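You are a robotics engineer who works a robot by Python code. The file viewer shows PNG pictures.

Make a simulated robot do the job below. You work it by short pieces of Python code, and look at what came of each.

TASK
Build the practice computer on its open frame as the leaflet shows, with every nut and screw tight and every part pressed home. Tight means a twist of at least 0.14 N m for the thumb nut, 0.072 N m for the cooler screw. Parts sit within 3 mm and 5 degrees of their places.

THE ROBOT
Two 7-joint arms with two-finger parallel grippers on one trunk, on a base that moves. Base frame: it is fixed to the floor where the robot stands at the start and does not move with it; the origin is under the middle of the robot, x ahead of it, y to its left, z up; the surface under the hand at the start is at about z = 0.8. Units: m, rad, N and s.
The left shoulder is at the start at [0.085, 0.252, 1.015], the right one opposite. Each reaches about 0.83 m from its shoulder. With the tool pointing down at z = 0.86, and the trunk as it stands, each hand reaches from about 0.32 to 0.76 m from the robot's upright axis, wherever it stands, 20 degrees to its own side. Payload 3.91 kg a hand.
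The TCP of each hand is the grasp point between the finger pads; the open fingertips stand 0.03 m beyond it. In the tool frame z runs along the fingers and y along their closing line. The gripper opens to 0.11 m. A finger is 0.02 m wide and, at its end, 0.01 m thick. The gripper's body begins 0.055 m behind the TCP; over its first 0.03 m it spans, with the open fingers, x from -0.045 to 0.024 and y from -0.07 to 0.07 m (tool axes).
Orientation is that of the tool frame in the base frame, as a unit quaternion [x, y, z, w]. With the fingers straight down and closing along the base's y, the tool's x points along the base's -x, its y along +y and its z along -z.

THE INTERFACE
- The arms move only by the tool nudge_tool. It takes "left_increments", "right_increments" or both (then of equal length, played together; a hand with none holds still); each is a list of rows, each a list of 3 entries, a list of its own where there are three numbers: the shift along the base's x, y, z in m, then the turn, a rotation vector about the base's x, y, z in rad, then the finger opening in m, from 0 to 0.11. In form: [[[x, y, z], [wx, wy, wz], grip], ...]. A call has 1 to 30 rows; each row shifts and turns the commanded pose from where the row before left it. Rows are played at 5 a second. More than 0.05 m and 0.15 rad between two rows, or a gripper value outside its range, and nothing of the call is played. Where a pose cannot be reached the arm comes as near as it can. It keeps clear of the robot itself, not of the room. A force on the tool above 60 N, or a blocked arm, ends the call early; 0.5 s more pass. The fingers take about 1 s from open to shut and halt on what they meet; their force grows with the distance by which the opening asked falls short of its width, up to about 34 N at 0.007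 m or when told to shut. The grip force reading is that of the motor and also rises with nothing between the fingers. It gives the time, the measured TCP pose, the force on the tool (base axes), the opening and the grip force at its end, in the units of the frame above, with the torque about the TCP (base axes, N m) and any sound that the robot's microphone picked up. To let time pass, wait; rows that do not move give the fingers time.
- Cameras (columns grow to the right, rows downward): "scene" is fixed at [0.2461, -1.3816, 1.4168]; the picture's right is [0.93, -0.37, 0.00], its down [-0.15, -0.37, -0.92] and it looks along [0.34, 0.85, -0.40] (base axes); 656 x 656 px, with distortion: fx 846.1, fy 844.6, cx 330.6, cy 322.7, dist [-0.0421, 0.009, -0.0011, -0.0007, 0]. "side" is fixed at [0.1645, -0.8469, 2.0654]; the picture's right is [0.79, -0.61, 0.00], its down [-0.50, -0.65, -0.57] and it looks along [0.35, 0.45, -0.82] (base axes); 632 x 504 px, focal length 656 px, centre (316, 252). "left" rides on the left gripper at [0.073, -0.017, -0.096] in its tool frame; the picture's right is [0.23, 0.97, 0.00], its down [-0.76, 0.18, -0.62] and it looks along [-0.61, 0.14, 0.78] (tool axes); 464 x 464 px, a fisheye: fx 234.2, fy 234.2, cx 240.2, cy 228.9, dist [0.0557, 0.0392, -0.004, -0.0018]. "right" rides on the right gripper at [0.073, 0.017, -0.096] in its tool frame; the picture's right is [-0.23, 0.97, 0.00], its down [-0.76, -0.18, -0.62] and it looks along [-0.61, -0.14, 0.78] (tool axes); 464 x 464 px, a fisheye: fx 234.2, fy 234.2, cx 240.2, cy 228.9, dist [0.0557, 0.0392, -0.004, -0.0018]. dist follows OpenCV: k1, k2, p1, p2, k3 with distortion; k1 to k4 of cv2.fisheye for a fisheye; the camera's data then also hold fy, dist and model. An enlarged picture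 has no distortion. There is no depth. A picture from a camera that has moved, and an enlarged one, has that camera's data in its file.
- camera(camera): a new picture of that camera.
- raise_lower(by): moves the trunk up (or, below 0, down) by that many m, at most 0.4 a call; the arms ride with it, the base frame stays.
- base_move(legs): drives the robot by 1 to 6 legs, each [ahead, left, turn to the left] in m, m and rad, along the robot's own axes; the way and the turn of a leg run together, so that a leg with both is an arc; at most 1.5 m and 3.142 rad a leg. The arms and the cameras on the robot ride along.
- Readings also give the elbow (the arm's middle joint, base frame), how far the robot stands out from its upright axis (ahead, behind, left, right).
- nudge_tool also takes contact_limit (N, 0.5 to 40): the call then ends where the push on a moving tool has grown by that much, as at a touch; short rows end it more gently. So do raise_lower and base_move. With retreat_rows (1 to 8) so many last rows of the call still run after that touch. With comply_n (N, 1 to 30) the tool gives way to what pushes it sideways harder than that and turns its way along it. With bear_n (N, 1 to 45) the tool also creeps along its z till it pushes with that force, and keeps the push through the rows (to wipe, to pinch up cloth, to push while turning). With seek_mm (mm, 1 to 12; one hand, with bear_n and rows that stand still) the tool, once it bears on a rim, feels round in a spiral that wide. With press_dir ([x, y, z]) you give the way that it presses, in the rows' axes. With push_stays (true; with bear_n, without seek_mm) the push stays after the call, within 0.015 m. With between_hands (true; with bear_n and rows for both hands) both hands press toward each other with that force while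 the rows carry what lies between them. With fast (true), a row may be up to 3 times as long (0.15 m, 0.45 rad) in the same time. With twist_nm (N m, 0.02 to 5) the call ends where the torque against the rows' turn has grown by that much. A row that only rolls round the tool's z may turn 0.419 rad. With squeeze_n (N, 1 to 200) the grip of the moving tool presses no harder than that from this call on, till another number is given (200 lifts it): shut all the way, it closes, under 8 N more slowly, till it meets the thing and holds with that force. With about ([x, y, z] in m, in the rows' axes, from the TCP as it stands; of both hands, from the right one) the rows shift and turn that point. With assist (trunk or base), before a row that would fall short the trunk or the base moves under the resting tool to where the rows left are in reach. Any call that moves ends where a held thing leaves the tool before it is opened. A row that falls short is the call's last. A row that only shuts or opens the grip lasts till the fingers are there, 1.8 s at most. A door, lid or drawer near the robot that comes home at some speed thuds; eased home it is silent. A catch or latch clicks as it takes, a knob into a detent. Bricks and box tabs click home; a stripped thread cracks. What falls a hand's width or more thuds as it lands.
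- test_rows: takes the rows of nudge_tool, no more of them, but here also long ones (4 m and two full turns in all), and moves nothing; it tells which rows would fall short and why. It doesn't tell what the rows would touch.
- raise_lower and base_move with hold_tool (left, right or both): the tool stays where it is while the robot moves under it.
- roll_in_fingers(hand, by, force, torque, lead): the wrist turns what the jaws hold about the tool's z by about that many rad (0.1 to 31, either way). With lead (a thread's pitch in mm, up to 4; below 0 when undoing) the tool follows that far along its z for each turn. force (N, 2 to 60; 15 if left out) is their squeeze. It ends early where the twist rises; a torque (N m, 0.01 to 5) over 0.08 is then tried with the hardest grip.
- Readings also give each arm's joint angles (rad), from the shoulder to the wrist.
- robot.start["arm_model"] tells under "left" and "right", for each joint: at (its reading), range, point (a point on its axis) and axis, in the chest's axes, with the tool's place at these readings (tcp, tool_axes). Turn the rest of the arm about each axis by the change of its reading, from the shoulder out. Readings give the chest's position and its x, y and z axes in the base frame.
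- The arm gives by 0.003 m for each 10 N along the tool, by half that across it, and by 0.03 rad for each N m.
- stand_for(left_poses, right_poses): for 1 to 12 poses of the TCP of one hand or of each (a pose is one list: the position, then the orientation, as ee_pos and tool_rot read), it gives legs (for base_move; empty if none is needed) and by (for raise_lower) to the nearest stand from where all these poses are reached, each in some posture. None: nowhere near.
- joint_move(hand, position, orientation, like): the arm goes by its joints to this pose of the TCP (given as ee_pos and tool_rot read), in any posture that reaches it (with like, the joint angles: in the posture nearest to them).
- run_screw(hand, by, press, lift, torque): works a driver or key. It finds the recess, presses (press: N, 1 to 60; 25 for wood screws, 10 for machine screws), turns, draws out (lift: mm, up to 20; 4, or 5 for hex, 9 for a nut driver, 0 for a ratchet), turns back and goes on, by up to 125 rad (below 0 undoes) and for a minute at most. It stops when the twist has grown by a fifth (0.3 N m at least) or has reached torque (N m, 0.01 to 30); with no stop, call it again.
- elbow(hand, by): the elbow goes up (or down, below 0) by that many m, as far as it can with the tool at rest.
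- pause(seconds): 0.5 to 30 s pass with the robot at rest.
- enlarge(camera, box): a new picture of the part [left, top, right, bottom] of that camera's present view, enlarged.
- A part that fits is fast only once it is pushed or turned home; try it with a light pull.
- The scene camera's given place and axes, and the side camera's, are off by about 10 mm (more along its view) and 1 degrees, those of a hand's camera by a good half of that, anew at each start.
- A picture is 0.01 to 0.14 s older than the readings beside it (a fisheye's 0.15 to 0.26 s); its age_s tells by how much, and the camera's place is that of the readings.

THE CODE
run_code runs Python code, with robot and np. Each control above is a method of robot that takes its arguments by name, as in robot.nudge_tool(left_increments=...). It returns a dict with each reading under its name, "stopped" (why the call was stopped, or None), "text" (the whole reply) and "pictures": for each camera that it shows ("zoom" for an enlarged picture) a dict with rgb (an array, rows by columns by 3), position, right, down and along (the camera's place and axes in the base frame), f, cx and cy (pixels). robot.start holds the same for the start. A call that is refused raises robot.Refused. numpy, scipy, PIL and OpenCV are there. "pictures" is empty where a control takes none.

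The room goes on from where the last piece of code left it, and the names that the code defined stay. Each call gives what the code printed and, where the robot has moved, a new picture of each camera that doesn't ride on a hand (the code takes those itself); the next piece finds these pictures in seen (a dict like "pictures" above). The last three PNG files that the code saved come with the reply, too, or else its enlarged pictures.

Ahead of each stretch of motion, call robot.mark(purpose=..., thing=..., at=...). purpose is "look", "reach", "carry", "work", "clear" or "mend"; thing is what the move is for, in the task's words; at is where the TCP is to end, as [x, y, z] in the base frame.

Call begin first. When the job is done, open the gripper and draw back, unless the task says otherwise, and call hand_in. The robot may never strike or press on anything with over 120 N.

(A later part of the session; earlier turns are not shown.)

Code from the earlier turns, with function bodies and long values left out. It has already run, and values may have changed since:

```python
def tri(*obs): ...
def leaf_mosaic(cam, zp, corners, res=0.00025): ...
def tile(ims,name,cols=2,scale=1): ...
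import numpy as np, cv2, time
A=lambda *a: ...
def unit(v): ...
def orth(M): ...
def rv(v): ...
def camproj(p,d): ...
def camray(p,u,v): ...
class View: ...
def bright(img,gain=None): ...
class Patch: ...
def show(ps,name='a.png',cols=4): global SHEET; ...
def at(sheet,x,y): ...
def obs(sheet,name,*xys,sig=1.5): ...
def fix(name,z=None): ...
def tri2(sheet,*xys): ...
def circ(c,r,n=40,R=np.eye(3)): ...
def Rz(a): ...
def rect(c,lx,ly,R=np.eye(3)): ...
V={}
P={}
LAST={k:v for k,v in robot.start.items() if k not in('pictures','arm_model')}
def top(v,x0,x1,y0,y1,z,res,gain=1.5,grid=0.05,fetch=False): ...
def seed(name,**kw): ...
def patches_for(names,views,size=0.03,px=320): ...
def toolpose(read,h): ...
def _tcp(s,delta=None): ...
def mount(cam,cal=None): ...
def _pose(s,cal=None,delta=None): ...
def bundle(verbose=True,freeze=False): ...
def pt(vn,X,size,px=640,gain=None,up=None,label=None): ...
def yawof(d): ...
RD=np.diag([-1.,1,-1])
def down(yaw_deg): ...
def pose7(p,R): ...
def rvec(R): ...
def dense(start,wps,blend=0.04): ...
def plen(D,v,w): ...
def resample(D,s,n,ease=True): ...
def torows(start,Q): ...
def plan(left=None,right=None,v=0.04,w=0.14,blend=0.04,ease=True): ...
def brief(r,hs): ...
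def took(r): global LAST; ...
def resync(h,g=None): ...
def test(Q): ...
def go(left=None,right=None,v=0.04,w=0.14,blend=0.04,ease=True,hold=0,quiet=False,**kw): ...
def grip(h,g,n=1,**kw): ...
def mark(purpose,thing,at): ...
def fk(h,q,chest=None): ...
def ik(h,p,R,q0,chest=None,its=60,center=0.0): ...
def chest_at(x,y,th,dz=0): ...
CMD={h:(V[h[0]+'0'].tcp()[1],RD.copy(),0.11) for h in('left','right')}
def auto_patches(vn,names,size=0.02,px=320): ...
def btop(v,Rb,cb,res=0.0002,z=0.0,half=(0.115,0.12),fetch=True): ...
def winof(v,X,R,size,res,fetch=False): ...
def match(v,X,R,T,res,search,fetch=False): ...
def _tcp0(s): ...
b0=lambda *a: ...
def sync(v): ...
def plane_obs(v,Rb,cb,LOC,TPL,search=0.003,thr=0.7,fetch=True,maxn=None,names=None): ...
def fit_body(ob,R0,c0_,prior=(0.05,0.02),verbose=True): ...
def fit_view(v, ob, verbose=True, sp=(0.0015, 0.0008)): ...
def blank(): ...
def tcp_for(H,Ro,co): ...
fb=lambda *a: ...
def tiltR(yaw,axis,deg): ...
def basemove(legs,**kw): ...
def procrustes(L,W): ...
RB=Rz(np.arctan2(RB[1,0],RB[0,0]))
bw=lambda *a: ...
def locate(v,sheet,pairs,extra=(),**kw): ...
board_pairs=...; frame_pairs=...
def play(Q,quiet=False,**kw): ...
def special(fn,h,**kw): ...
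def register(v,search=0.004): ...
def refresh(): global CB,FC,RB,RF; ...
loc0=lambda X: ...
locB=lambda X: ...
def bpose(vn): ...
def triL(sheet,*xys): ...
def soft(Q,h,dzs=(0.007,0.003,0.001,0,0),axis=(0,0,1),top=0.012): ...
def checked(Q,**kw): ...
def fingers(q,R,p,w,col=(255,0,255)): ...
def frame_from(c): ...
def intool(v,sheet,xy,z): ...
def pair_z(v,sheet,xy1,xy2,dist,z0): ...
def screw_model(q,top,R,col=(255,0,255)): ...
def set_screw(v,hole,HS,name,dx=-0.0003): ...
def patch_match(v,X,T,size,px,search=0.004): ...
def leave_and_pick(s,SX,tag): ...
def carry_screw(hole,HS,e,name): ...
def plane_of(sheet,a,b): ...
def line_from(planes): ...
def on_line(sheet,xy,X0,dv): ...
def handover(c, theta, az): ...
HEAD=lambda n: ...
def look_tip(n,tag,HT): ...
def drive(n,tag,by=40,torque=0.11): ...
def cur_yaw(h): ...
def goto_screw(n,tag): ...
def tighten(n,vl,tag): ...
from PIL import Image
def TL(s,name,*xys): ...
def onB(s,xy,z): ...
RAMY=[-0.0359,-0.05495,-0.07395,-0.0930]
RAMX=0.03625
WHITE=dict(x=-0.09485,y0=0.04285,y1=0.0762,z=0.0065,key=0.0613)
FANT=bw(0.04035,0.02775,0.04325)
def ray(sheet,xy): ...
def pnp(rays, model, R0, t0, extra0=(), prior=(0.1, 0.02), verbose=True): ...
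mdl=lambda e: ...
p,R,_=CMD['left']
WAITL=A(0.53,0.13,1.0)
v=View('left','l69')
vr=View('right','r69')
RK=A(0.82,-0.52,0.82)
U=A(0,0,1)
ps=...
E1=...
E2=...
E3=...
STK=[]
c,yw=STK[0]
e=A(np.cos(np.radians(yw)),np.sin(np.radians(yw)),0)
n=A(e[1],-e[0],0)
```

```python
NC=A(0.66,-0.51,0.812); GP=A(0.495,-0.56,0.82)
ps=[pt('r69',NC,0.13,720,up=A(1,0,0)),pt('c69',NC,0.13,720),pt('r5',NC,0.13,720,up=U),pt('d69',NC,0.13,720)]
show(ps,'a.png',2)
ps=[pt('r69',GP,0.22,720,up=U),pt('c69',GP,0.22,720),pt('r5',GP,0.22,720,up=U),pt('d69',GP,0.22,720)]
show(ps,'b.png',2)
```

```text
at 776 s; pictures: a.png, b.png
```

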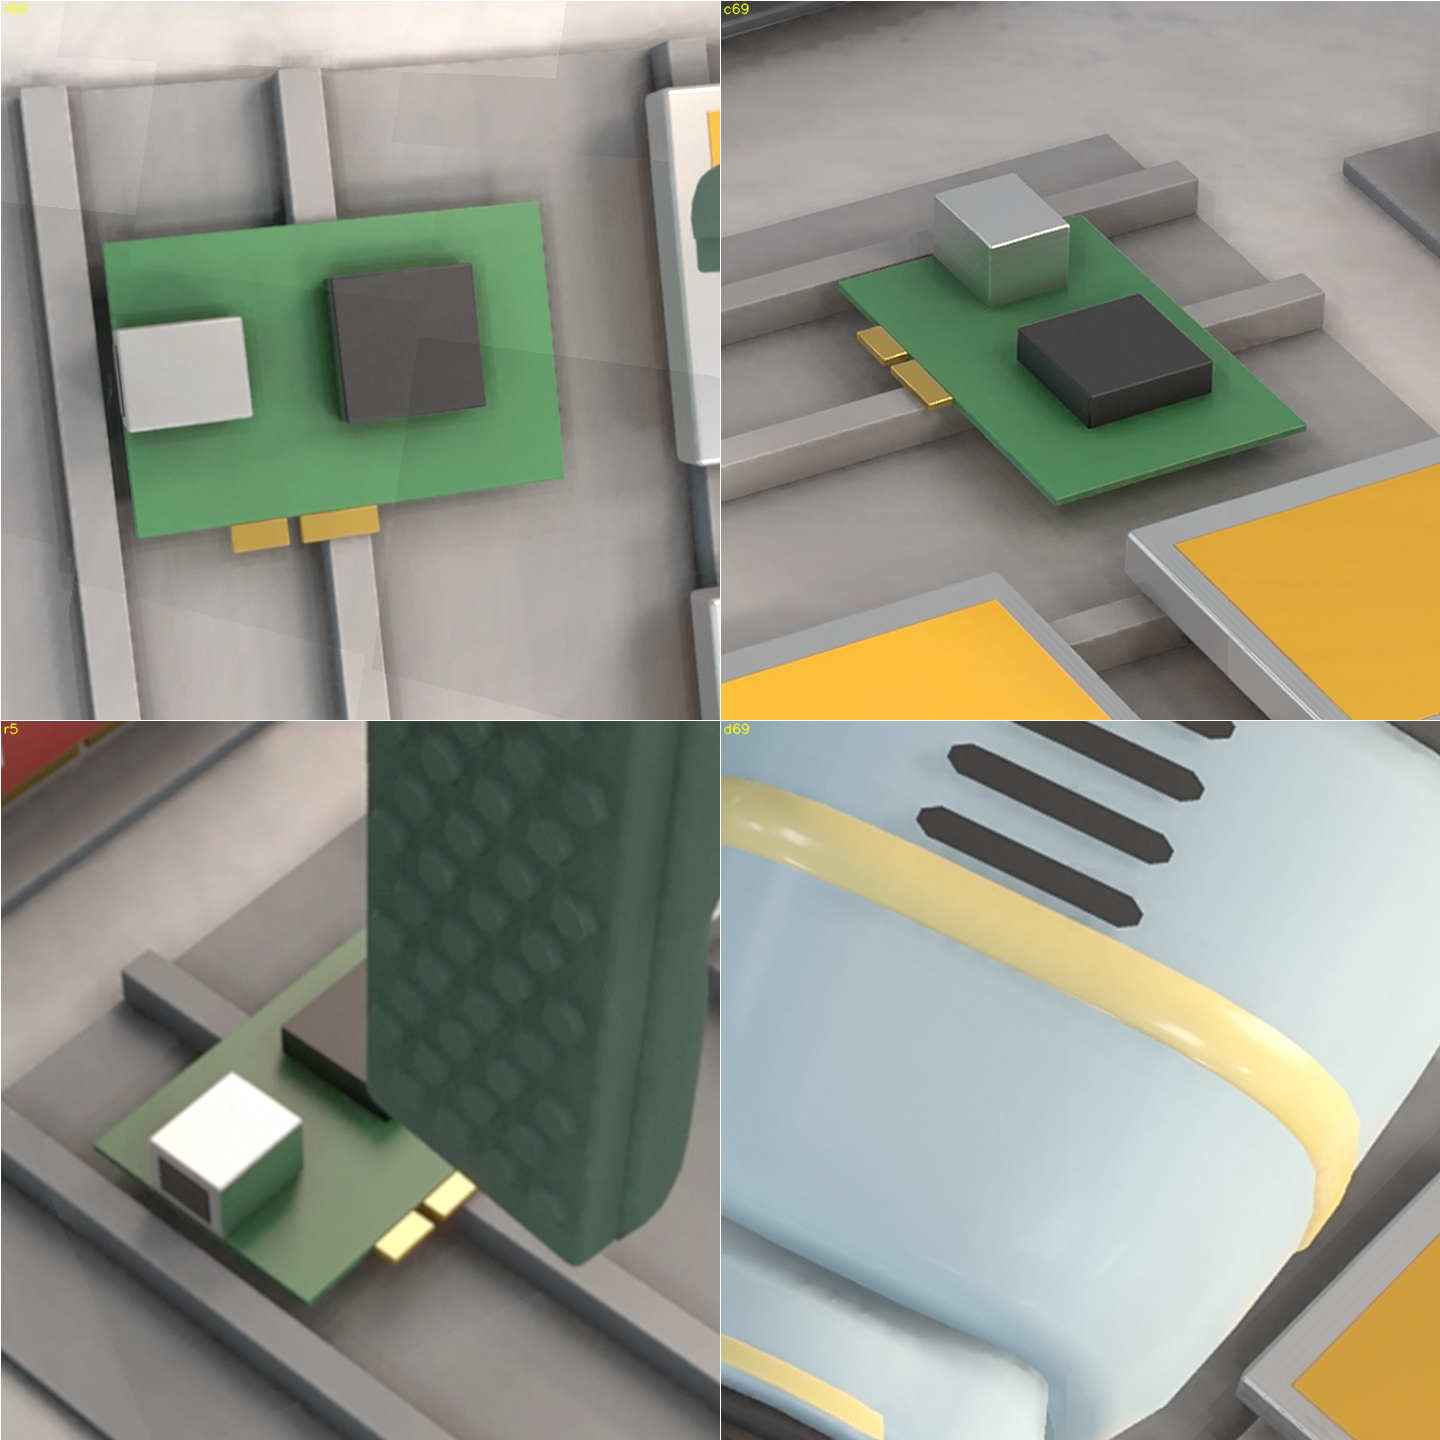

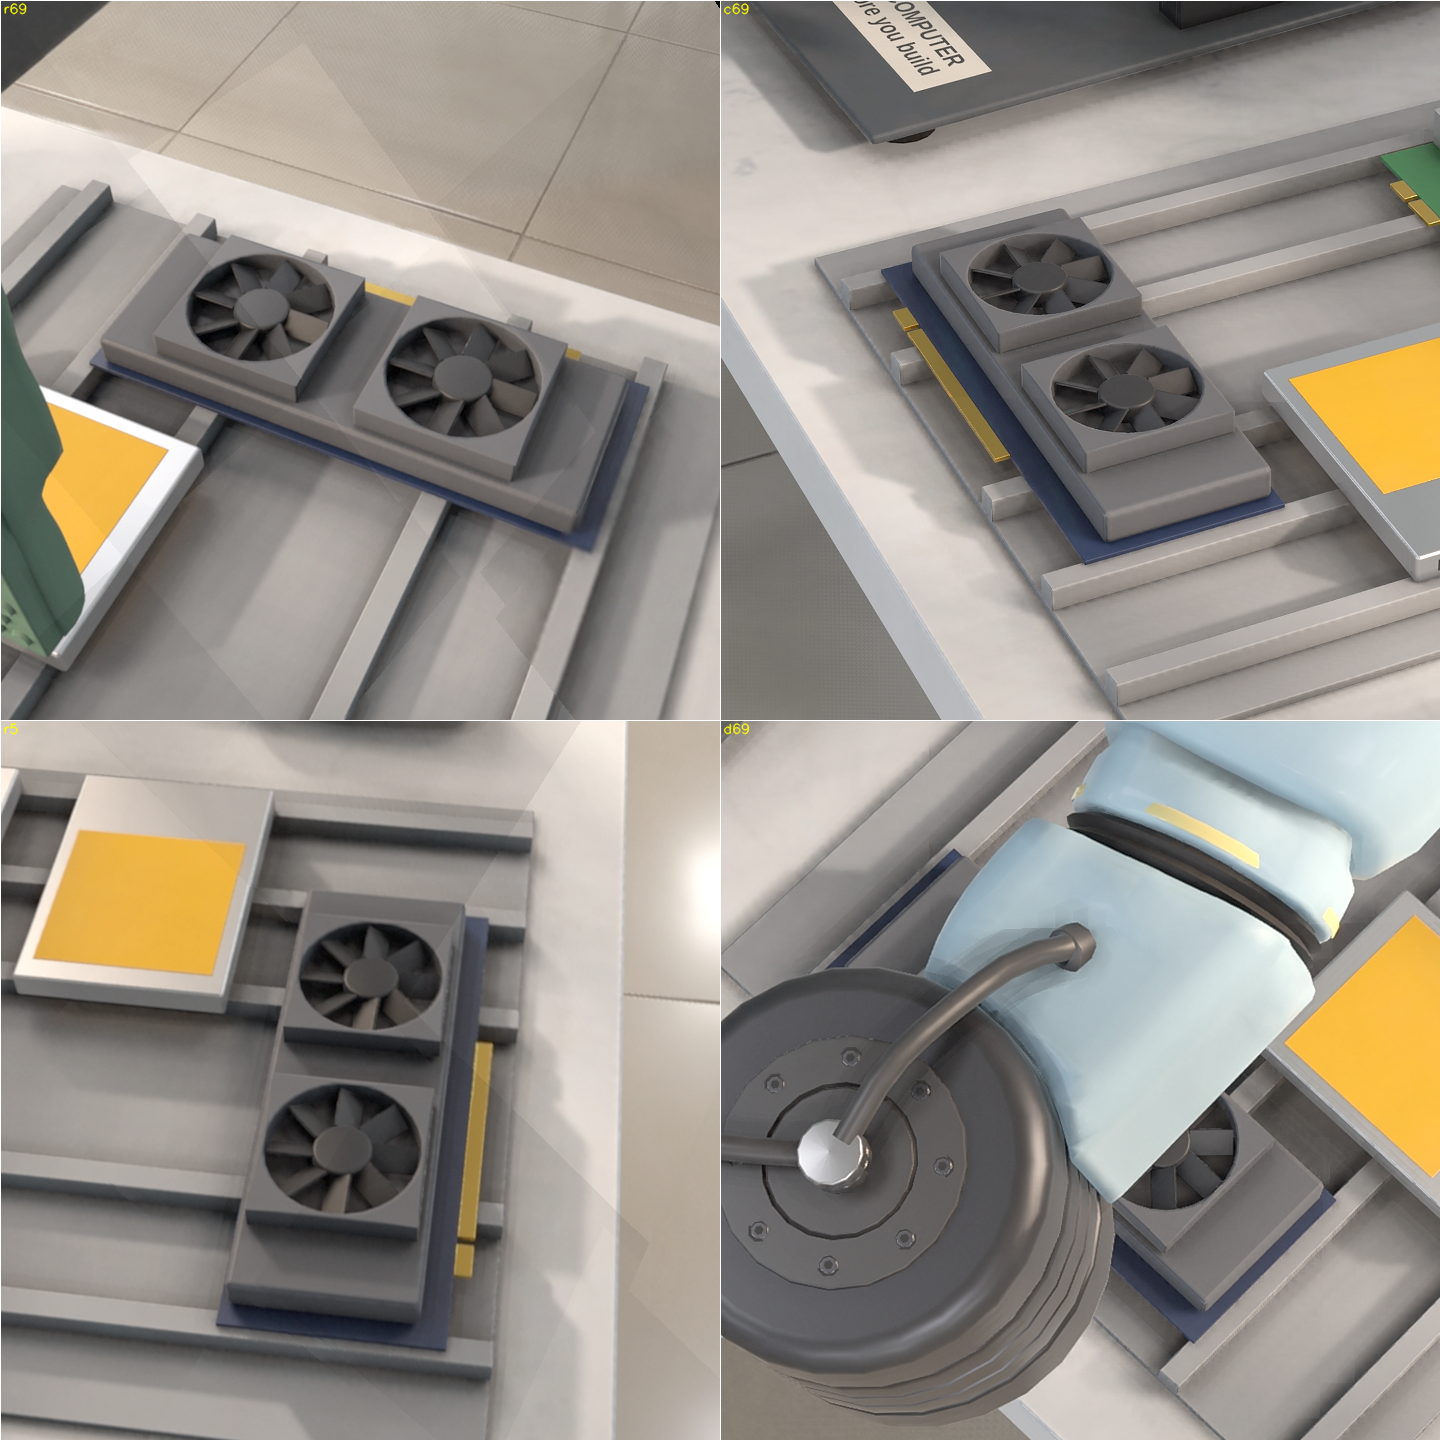

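```python
def T3(s,name,*xys):
    print(name,end=' '); X=tri2(s,*xys); P[name]=X; return X
T3('a','ncA',(136,538),(839,283),(311,1302))   # connector edge, +y end
T3('a','ncB',(565,477),(1057,500))             # connector edge, -y end
T3('a','ncC',(540,202),(1305,426))             # top edge, -y end
T3('a','ncD',(103,243),(1083,215),(95,1143))   # top edge, +y end
T3('a','ncG1',(234,553),(857,333),(393,1260)); T3('a','ncG2',(380,531),(930,405))
T3('a','ncP1',(252,416),(991,246),(301,1122)); T3('a','ncP2',(241,317),(1069,224),(233,1073)); T3('a','ncP3',(129,432),(935,193),(221,1188))
T3('a','ncK1',(485,406),(1089,400)); T3('a','ncK2',(471,264),(1211,363)); T3('a','ncK3',(331,278),(1140,294))
T3('a','rail2a',(279,69),(1305,274),(123,972)); T3('a','rail2b',(320,68),(1324,294))
T3('a','rail1a',(20,88),(1179,161)); T3('a','rail1b',(65,86),(1197,178))
T3('b','gpA',(647,385),(882,269),(446,1349)); T3('b','gpB',(1086,562),(487,918)); T3('b','gpC',(90,363),(1284,505)); T3('b','gpD',(592,550),(217,1325))
T3('b','gpG1',(892,312),(472,1276)); T3('b','gpG2',(995,461),(492,1043))
T3('b','gf1',(463,376),(1041,276),(341,1150)); T3('b','gf2',(262,306),(1127,391),(371,975))
T3('b','gfa',(568,343),(941,252),(416,1215)); T3('b','gfb',(516,465),(247,1205))
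T3('b','gfc',(155,337),(1234,414),(307,921)); T3('b','gfd',(231,235),(1087,456))
T3('b','gsa',(624,373),(913,249),(420,1300)); T3('b','gsb',(102,340),(1270,469),(311,892)); T3('b','gsc',(1106,513),(464,903)); T3('b','gsd',(575,514),(1063,209),(229,1287))
```

```text
ncA (array([ 0.629 , -0.4704,  0.8121]), [0.6, 0.2, 0.5])
ncB (array([ 0.6378, -0.5493,  0.8119]), [0.1, 0.1])
ncC (array([ 0.6888, -0.544 ,  0.8119]), [0.1, 0.1])
ncD (array([ 0.6806, -0.4649,  0.8121]), [0.4, 0.3, 0.5])
ncG1 (array([ 0.6259, -0.4871,  0.812 ]), [0.1, 0.1, 0.1])
ncG2 (array([ 0.6289, -0.5138,  0.812 ]), [0.1, 0.1])
ncP1 (array([ 0.6513, -0.4884,  0.8255]), [0.0, 0.2, 0.2])
ncP2 (array([ 0.6677, -0.4868,  0.8255]), [0.2, 0.2, 0.4])
ncP3 (array([ 0.6489, -0.4683,  0.826 ]), [0.3, 0.1, 0.3])
ncK1 (array([ 0.6518, -0.5315,  0.8186]), [0.0, 0.0])
ncK2 (array([ 0.6771, -0.5287,  0.8187]), [0.1, 0.1])
ncK3 (array([ 0.6746, -0.5034,  0.8188]), [0.0, 0.0])
rail2a (array([ 0.7119, -0.4959,  0.8099]), [0.3, 0.4, 0.6])
rail2b (array([ 0.7125, -0.5031,  0.81  ]), [0.1, 0.1])
rail1a (array([ 0.7072, -0.4507,  0.8101]), [0.1, 0.1])
rail1b (array([ 0.7076, -0.4583,  0.8106]), [0.0, 0.0])
gpA (array([ 0.4526, -0.4817,  0.8122]), [0.3, 0.3, 0.3])
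gpB (array([ 0.4702, -0.644 ,  0.8119]), [0.0, 0.0])
gpC (array([ 0.5332, -0.6366,  0.8111]), [0.0, 0.0])
gpD (array([ 0.5152, -0.4742,  0.8119]), [0.0, 0.0])
gpG1 (array([ 0.4496, -0.5055,  0.812 ]), [0.1, 0.1])
gpG2 (array([ 0.4588, -0.5901,  0.8119]), [0.0, 0.0])
gf1 (array([ 0.4927, -0.5269,  0.8302]), [0.2, 0.2, 0.1])
gf2 (array([ 0.4993, -0.5929,  0.8303]), [0.5, 0.2, 0.4])
gfa (array([ 0.4668, -0.5071,  0.8328]), [1.7, 0.7, 1.6])
gfb (array([ 0.5135, -0.5009,  0.8319]), [0.8, 0.8])
gfc (array([ 0.5256, -0.613 ,  0.8293]), [0.3, 0.4, 0.6])
gfd (array([ 0.4784, -0.6191,  0.8302]), [0.4, 0.3])
gsa (array([ 0.4615, -0.4886,  0.8229]), [0.3, 0.3, 0.1])
gsb (array([ 0.5298, -0.6322,  0.8219]), [0.4, 0.5, 0.7])
gsc (array([ 0.478 , -0.6381,  0.8233]), [0.2, 0.3])
gsd (array([ 0.5136, -0.4815,  0.822 ]), [0.2, 0.5, 0.5])
at 776 s; pictures: none, as the robot has not moved
```

```python
from scipy.spatial.transform import Rotation as Rot
def pose7(p,R): return [float(x) for x in list(p)+list(Rot.from_matrix(R).as_quat())]
STKC=[A(c[0]+0.0003,c[1],0.837) for c,yw in STK]; RYAW=96.08-180
RBd=RB@RD
rp=[(c+A(0,0,0.0175),down(RYAW)) for c in (STKC[0],STKC[3])]+[(STKC[3]+A(0,0,0.05),down(RYAW))]
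rp+=[(bw(RAMX,y,0.05),RBd) for y in (RAMY[0],RAMY[3])]
print(robot.stand_for(right_poses=[pose7(*x) for x in rp])['text'][:400])
rp2=rp+[(A(0.66,-0.53,0.837),down(-83.8)),(A(0.492,-0.575,0.837),down(-83.8))]
lp=[(bw(WHITE['x'],0.06,0.075),down(99.24)),(bw(-0.059,0.03,0.08),down(99.24)),(A(0.60,0.41,0.90),down(-3)),(A(0.605,-0.26,0.915),down(9.24))]
r=robot.stand_for(right_poses=[pose7(*x) for x in rp2],left_poses=[pose7(*x) for x in lp]); print(r['text'][:400])
print(ik('right',*rp[0],LAST['right_joint angles'],chest_at(0.116,-0.0835,0)))
print([ (np.round(j['range'],2)) for j in robot.start['arm_model']['right']['joints']] if 'joints' in robot.start['arm_model']['right'] else robot.start['arm_model']['right'])
print([ (np.round(j['range'],2)) for j in robot.start['arm_model']['left']['joints']] if 'joints' in robot.start['arm_model']['left'] else robot.start['arm_model']['left'])
```

```text
legs: [[0.15, -0.075, 0.0], [0.0, 0.0, 0.262]]
by: 0.0
legs: [[0.15, -0.075, 0.0], [0.0, 0.0, 0.262]]
by: 0.2
(array([ 2.3269,  0.7637, -1.801 ,  0.9369,  1.7327, -1.5347,  1.6264]), np.float64(5.85955882778013e-05), 0.4724461220412288, array([ 0.4612, -0.5435,  1.0507]))
{'at': [2.55359, 0.90426, -1.22156, 2.03418, 2.10993, -2.0101, 1.29556], 'range': [[-1.15192, 2.96706], [-0.40143, 2.56563], [-2.56563, 2.56563], [0.03491, 2.51327], [-2.86234, 2.86234], [-2.00713, 2.00713], [-3.00197, 3.00197]], 'point': [[0.02, -0.182, 0.0], [0.02, -0.252, 0.0], [0.0542, -0.3305, 0.0514], [0.1379, -0.4961, 0.1953], [0.1447, -0.4238, 0.268], [0.136, -0.2419, 0.3703], [0.1675, -0.2419, 0.3252]], 'axis': [[0.0, -1.0, 0.0], [0.832, 0.0, -0.5547], [0.343, -0.7859, 0.5145], [-0.931, -0.2116, 0.2974], [-0.0416, 0.871, 0.4895], [0.7891, -0.2718, 0.5508], [0.5723, 0.0, -0.82]], 'slides': [False, False, False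, False, False, False, False], 'tcp': [0.2447, -0.2419, 0.2145], 'tool_axes': [[-0.82, 0.0001, -0.5723], [0.0001, 1.0, 0.0], [0.5723, 0.0, -0.82]]}
{'at': [2.45865, 0.26704, -1.2151, 1.54479, -1.28805, 1.99264, -1.75353], 'range': [[-1.15192, 2.96706], [-0.40143, 2.56563], [-2.56563, 2.56563], [0.03491, 2.51327], [-2.86234, 2.86234], [-2.00713, 2.00713], [-3.00197, 3.00197]], 'point': [[0.02, 0.182, 0.0], [0.02, 0.252, 0.0], [0.0808, 0.2783, 0.0747], [0.2192, 0.3127, 0.2613], [0.2279, 0.2332, 0.3258], [0.2074, 0.0458, 0.4159], [0.2389, 0.0458, 0.3708]], 'axis': [[0.0, -1.0, 0.0], [-0.7757, 0.0, 0.6311], [-0.6087, -0.2639, -0.7482], [0.7851, -0.3358, -0.5204], [0.098, 0.897, -0.431], [0.8063, 0.1823, 0.5627], [-0.5723, 0.0002, 0.82]], 'slides': [False, False, False, False, False, False, False], 'tcp': [0.3161, 0.0457, 0.2601], 'tool_axes': [[-0.82, -0.0005, -0.5723], [-0.0003, 1.0, -0.0004], [0.5723, -0.0002, -0.82]]}
at 776 s; pictures: scene, side
```

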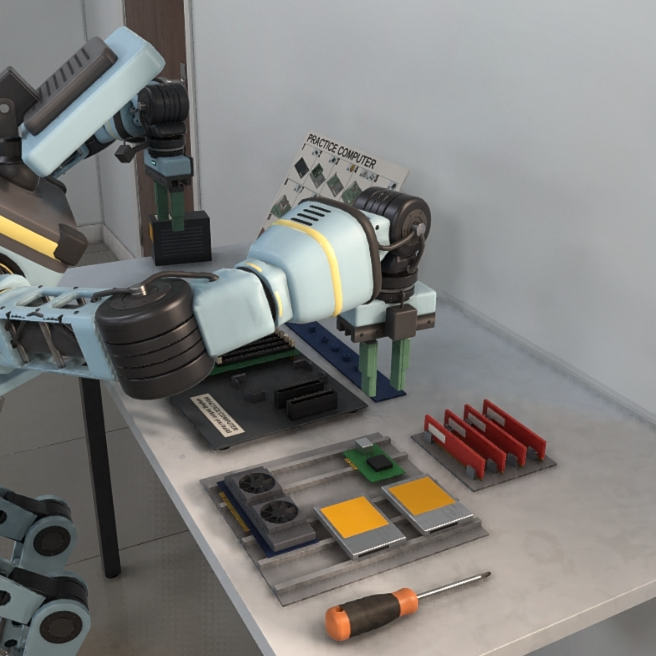

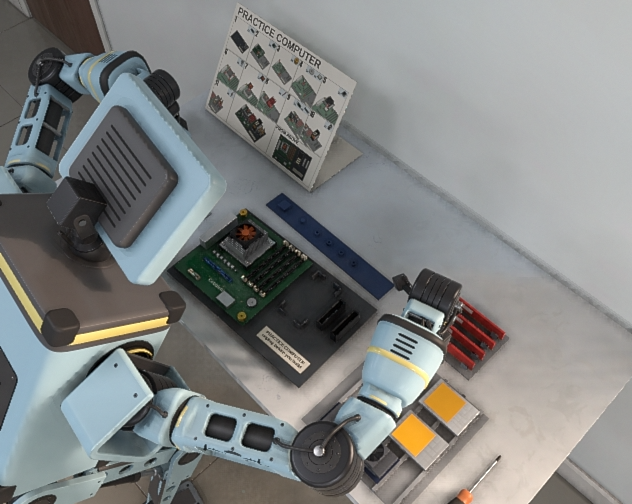

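```python
qR=A(LAST['right_joint angles']); qL=A(LAST['left_joint angles'])
qLp=A(2.3,0.3,-1.5,1.9,-1.4,1.7,0.0)
for st in [(0.116,-0.0835,0),(0.19,-0.13,0),(0.21,-0.13,0),(0.19,-0.19,0),(0.17,-0.2,0.15),(0.2,-0.16,0.15),(0.22,-0.16,0)]:
    ch=chest_at(*st); out=[]
    for p,R in rp2:
        q,e,m,el=ik('right',p,R,qR,ch,center=0.0); out.append('%.2f/%.2f%s'%(m,q[3],'!' if e>0.001 else ''))
    out.append('|')
    for p,R in lp:
        q,e,m,el=ik('left',p,R,qLp,ch); out.append('%.2f/%.2f%s'%(m,q[3],'!' if e>0.001 else ''))
    print(st,' '.join(out))
q=pt('c69',A(0.28,-0.15,0.72),0.9,900)
for x in (0.2,0.25,0.3,0.35,0.4):
    q.line([A(x,-0.2,0.3),A(x,-0.2,1.1)],closed=False,col=(255,0,255))
q.line([A(0.1,-0.2,0.8),A(0.45,-0.2,0.8)],closed=False,col=(255,255,0))
q2=pt('d69',A(0.28,-0.15,0.72),0.9,900)
for x in (0.2,0.25,0.3,0.35,0.4):
    q2.line([A(x,-0.2,0.3),A(x,-0.2,1.1)],closed=False,col=(255,0,255))
q2.line([A(0.1,-0.2,0.8),A(0.45,-0.2,0.8)],closed=False,col=(255,255,0))
show([q,q2],'a.png',2)
```

```text
(0.116, -0.0835, 0) 0.47/0.94 0.00/0.03! 0.00/0.03! 0.51/1.80 0.51/1.87 0.50/1.56 0.38/2.08 | 0.27/2.24 0.37/2.07 0.16/1.68 0.05/0.96
(0.19, -0.13, 0) 0.49/1.48 0.47/0.84 0.42/0.82 0.54/1.95 0.46/2.05 0.49/1.94 0.12/2.40 | 0.00/2.51! 0.14/2.38 0.06/1.82 0.25/1.48
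(0.21, -0.13, 0) 0.48/1.57 0.48/1.01 0.42/0.99 0.51/2.01 0.40/2.11 0.48/2.01 0.07/2.45 | 0.00/2.51! 0.09/2.43 0.06/1.88 0.25/1.55
(0.19, -0.19, 0) 0.50/1.54 0.49/0.93 0.43/0.91 0.45/1.78 0.54/1.91 0.50/2.01 0.00/2.51! | 0.00/2.51! 0.01/2.50 0.00/1.72! 0.29/1.69
(0.17, -0.2, 0.15) 0.48/1.62 0.48/1.05 0.42/1.04 0.54/1.84 0.54/1.98 0.44/2.07 0.00/2.51! | 0.02/2.49 0.19/2.33 0.00/1.55! 0.27/1.48
(0.2, -0.16, 0.15) 0.45/1.71 0.48/1.21 0.41/1.19 0.47/2.04 0.35/2.16 0.38/2.13 0.00/2.51! | 0.01/2.51 0.17/2.34 0.00/1.68! 0.16/1.46
(0.22, -0.16, 0) 0.49/1.66 0.49/1.12 0.43/1.10 0.53/1.95 0.44/2.08 0.42/2.09 0.00/2.51! | 0.00/2.51! 0.00/2.51! 0.00/1.84! 0.29/1.68
at 776 s; pictures: a.png
```

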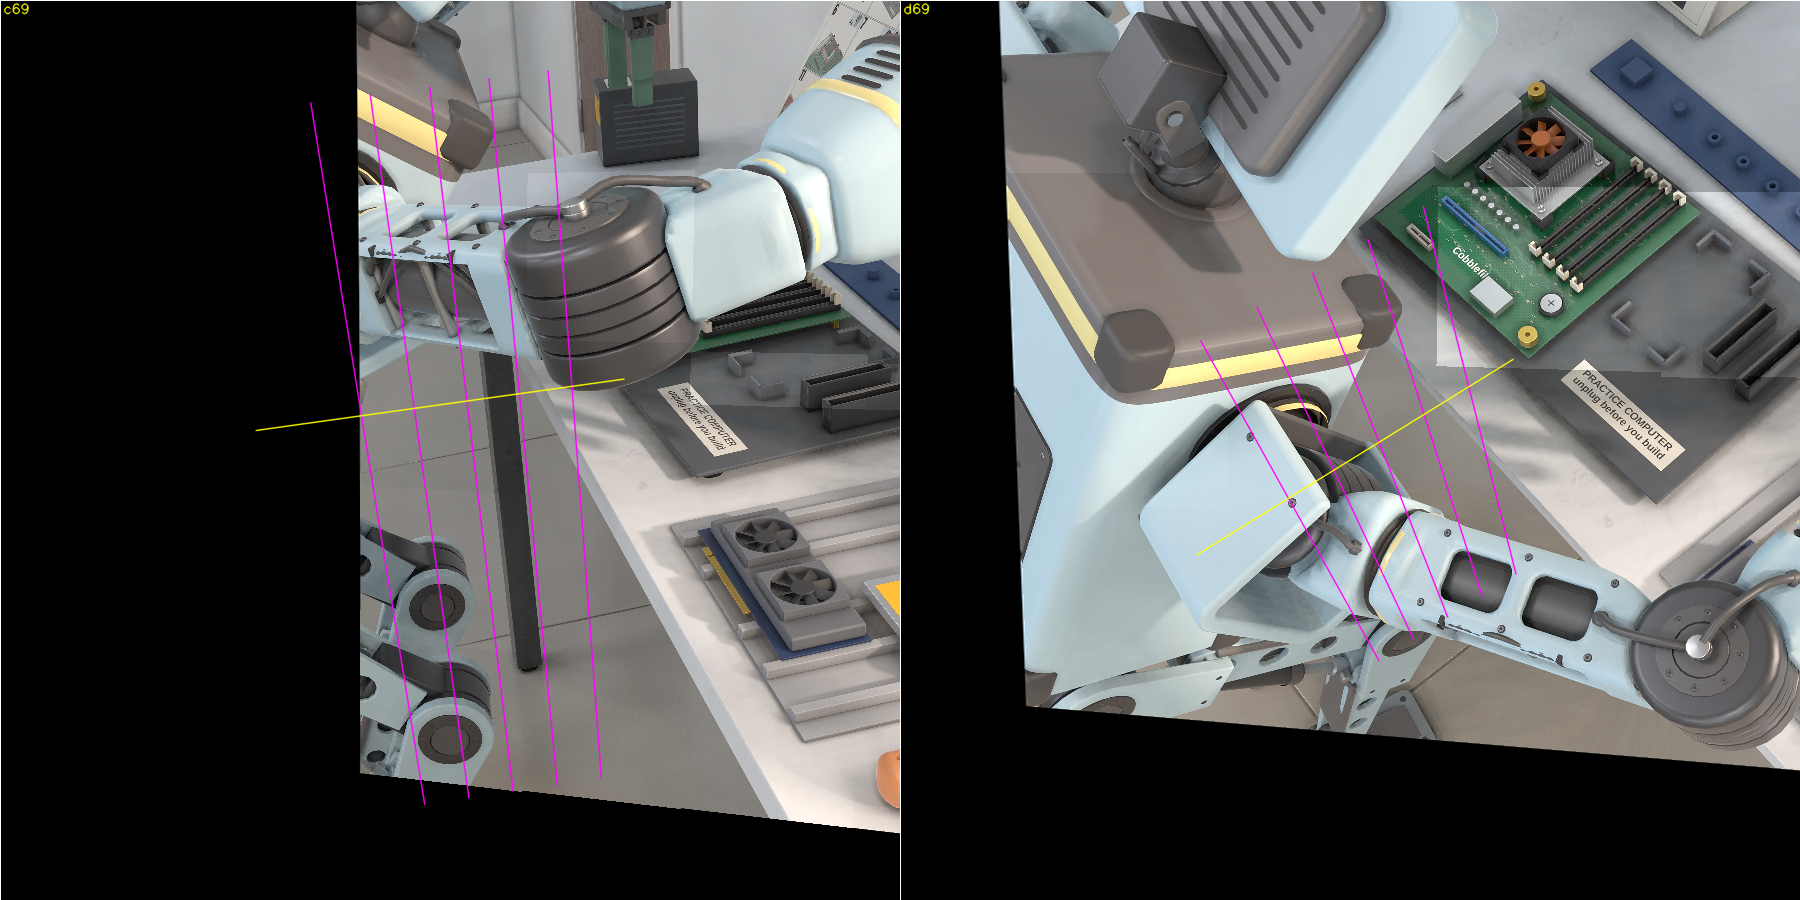

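```python
mark('reach','RAM stick',STKC[0]+A(0,0,0.0175))
r=basemove([[0.085,-0.055,0.0]])
for h in ('left','right'):
    R,p=toolpose(r,h); p2,R2=fk(h,r[h+'_joint angles'])[:2]
    print(h,np.round(p-CMD[h][0],4),np.round(p2-CMD[h][0],4),np.round(rvec(R@CMD[h][1].T),4),np.round(rvec(R2@CMD[h][1].T),4))
v=View('left','l70'); fit_view(v,board_pairs(v)+frame_pairs(v))
print(r['text'][-400:])
```

```text
[ 0.2018 -0.1365  0.007 ] [0.2706, -0.1385, 1.0312] [0.601, 0.318, 0.555, 0.598]
t=777.6 stopped=None
 left p=[0.6159 0.0741 0.9993] dcmd(mm)=[ 2.6 -7.4 -0.7] drot(mrad)=[ 1.  0. -8.] F=[0.6, 0.0, -0.2] M=[0.01, -0.01, -0.02] w=0.0660 gf=0.0 q=[ 2.5   0.87 -1.39  2.09 -1.16  1.83 -1.68]
 right p=[ 0.7467 -0.5818  0.9614] dcmd(mm)=[-3.9 -4.8  1.4] drot(mrad)=[ 3.  0. -9.] F=[0.8, -0.3, 0.6] M=[0.02, -0.02, -0.01] w=0.0304 gf=0.0 q=[ 2.58  1.08 -1.75  1.47  1.74 -1.77  1.88]
left [ 0.0026 -0.0074 -0.0007] [ 0.0029 -0.0084 -0.001 ] [ 0.0015  0.0002 -0.0083] [ 0.0019  0.0013 -0.0074]
right [-0.0039 -0.0048  0.0014] [-0.0044 -0.0052  0.0018] [ 0.0028  0.0001 -0.0092] [ 0.0004  0.0035 -0.0108]
l70 n 3 median mm 0.06 out 0 delta [ 0.4  0.4  0.7 -1.5  1.6 -0.1] tcp [0.6148 0.0747 0.9983] err vs cmd [ 1.51 -6.84 -1.74] [ 2.   0.9 -7.3]
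04
right_finger_force: 0.0
right_joint angles: [2.583, 1.08, -1.752, 1.471, 1.744, -1.77, 1.876]
right_elbow: [0.4566, -0.6675, 1.0861]
trunk travel left (down, up): [-0.279, 0.235]
robot x, y, heading: [0.2018, -0.1365, 0.007]
stands out: [0.601, 0.318, 0.555, 0.598]
chest position: [0.2706, -0.1385, 1.0312]
chest axes: [[0.8218, 0.0016, -0.5698], [-0.0017, 1.0, 0.0003], [0.5698, 0.0007, 0.8218]]
at 778 s; pictures: scene, side, 1692_zoom.png, 1693_zoom.png, 1694_zoom.png
```

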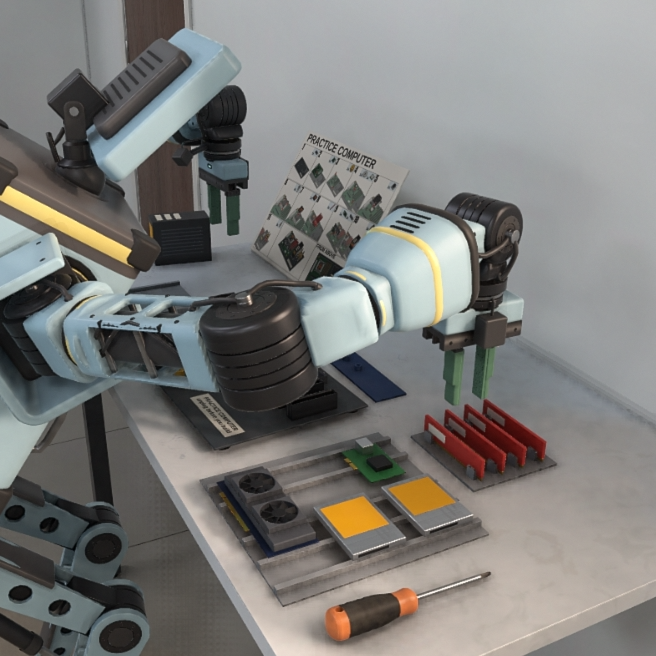

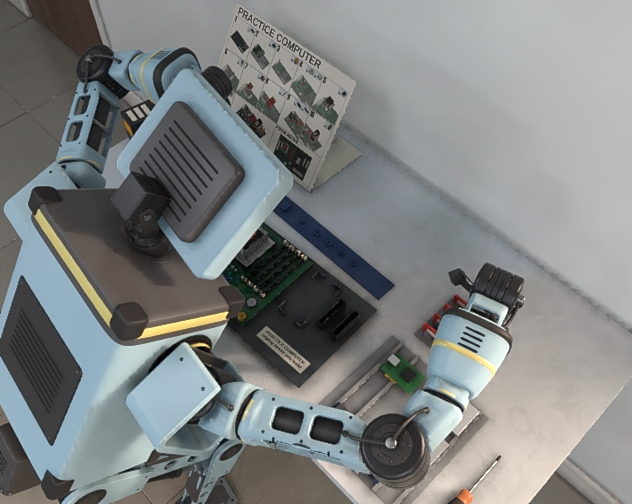

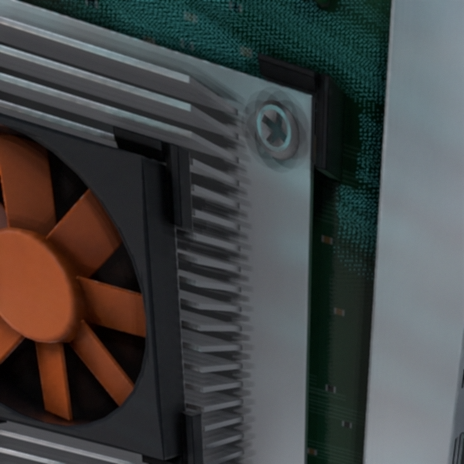

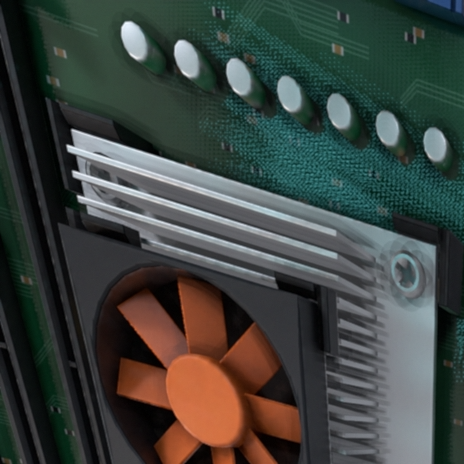

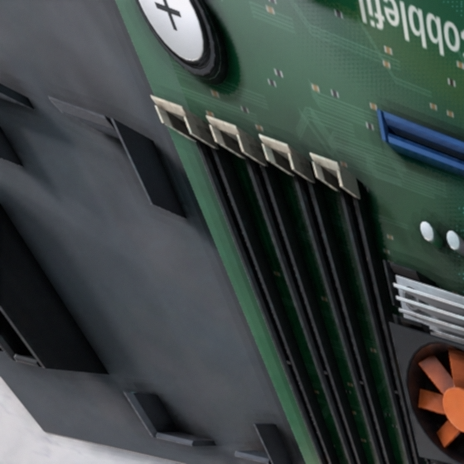

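```python
for h in ('left','right'):
    R,p=toolpose(LAST,h); p2,R2=fk(h,LAST[h+'_joint angles'])[:2]; CMD[h]=((p+p2)/2,orth(R+R2),CMD[h][2])
RPICK=down(RYAW)
hov=STKC[0]+A(0,0,0.0305+0.008)
mark('reach','RAM stick',STKC[0]+A(0,0,0.0135))
Q=soft(plan(right=[(hov+A(0,-0.005,0.035),RPICK,0.022),(hov+A(0,0,0.012),RPICK,0.022)],v=0.035,blend=0.02),'right')
r=checked(Q)
v=View('right','r71'); Rr,pr=v.tcp(); print(pr-CMD['right'][0],rvec(Rr@RPICK.T))
RS=Rz(np.radians(96.08))   # stick frame in rack: x along to the label end
def stick_outline(q,c,R,col=(255,0,255)):
    q.line(rect(c,0.133,0.005,R),col=col)
ps=[pt('r71',STKC[0]+RS@A(0.06,0,0),0.05,480),pt('r71',STKC[0],0.08,480),pt('r71',STKC[0]+RS@A(-0.06,0,0),0.05,480)]
for q in ps:
    for c in STKC: stick_outline(q,c,RS)
show(ps,'a.png',3)
Image.fromarray(robot.camera(camera='right')['pictures']['right']['rgb']).resize((928,928)).save('b.png')
```

```text
test 10 rows: every row is in reach
t=779.6 stopped=None
 right p=[ 0.7682 -0.5255  0.8744] dcmd(mm)=[-1.  -2.2 -1.1] drot(mrad)=[-0.  6. -1.] F=[0.5, 0.0, -0.1] M=[-0.01, 0.01, 0.03] w=0.0224 gf=0.1 q=[ 2.41  1.   -1.78  1.53  1.7  -1.57  1.99]
 | right joints allow a turn about the tool's z of: [1.047, -4.887]
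[-0.0005 -0.002  -0.0001] [-0.0013  0.0054 -0.0011]
at 780 s; pictures: scene, side, a.png, b.png
```

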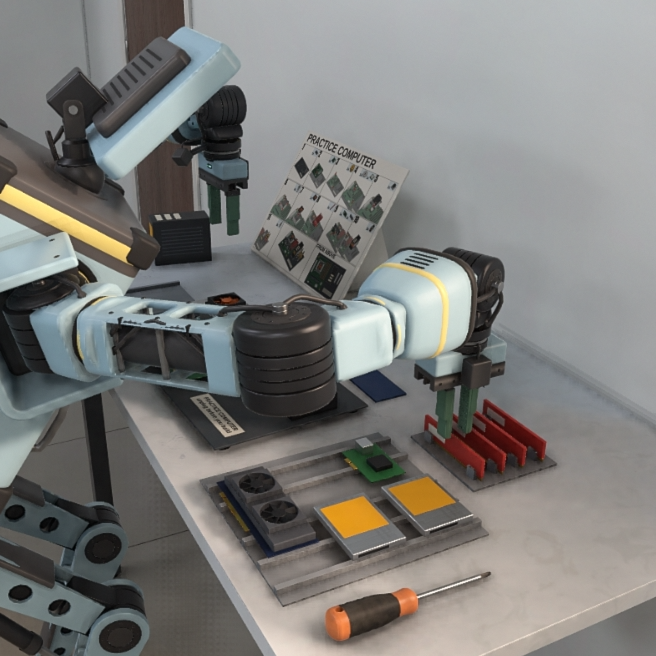

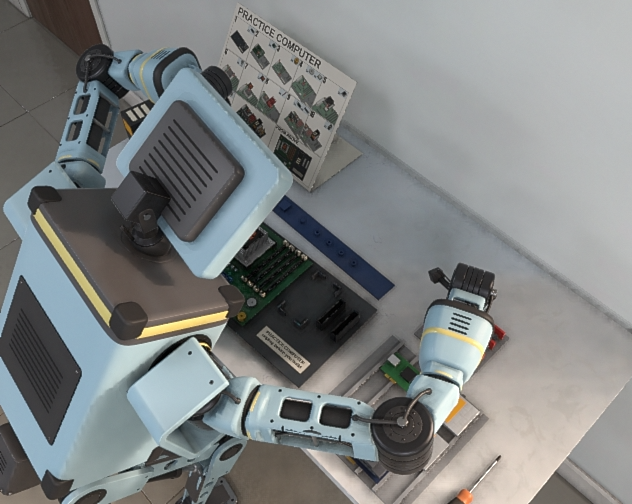

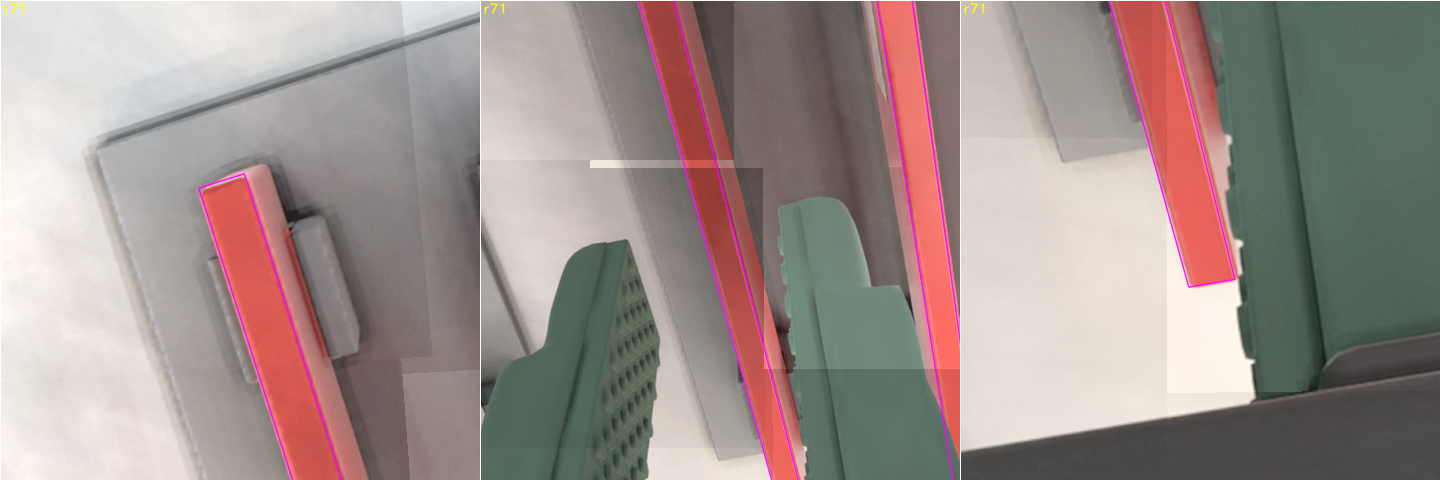

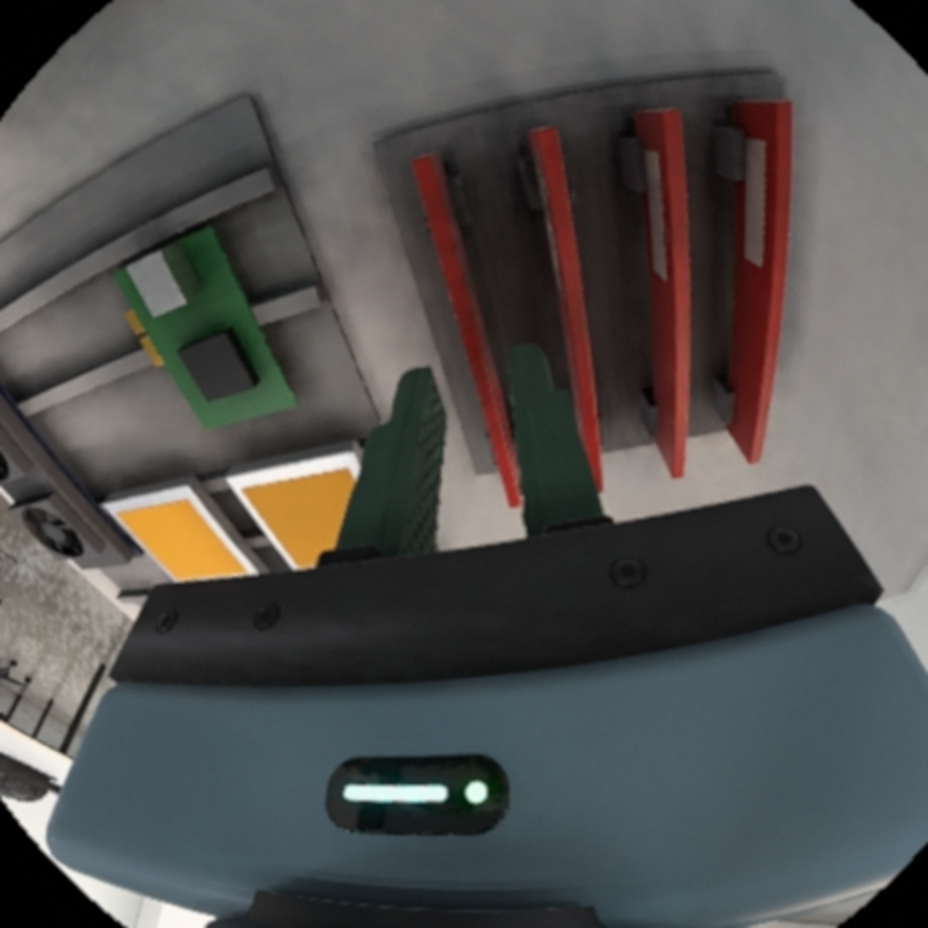

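```python
T=STKC[0]+A(0.0006,0.0015,0.0135)
Rg=rv(A(0,-0.003,0))@RPICK
Q=soft(plan(right=[(T+A(0,0,0.012),Rg,0.018)],v=0.02),'right',dzs=(0.006,0.002,0))
r=play(Q)
r=grip('right',0.0,squeeze_n=200)
v=View('right','r72'); Rr,pr=v.tcp(); print(pr-STKC[0],rvec(Rr@RPICK.T))
ps=[pt('r72',STKC[0]+RS@A(0.06,0,-0.012),0.05,640),pt('r72',STKC[0],0.08,640)]
for q in ps:
    for c in STKC: stick_outline(q,c,RS)
show(ps,'a.png',3)
```

```text
t=780.7 stopped=None
 right p=[ 0.7687 -0.5225  0.8495] dcmd(mm)=[-1.1 -0.7 -1. ] drot(mrad)=[-4.  1. -1.] F=[-0.7, 0.8, 0.0] M=[-0.05, -0.03, 0.0] w=0.0184 gf=0.1 q=[ 2.36  1.   -1.78  1.55  1.67 -1.52  2.01]
 | right joints allow a turn about the tool's z of: [0.873, -4.887]
t=781.5 stopped=None
 right p=[ 0.7687 -0.5225  0.8496] dcmd(mm)=[-1.1 -0.7 -0.9] drot(mrad)=[-4.  1. -1.] F=[0.3, 0.0, -0.6] M=[0.01, 0.01, 0.03] w=0.0041 gf=33.6 q=[ 2.36  1.   -1.78  1.55  1.67 -1.52  2.01]
 | left_mean force: [0.07, 0.1, -0.04] | right_mean force: [-0.29, 0.05, 0.03] | right joints allow a turn about the tool's z of: [0.873, -4.887]
[0.0003 0.0011 0.0136] [-0.0036 -0.0018 -0.0022]
at 782 s; pictures: scene, side, a.png
```

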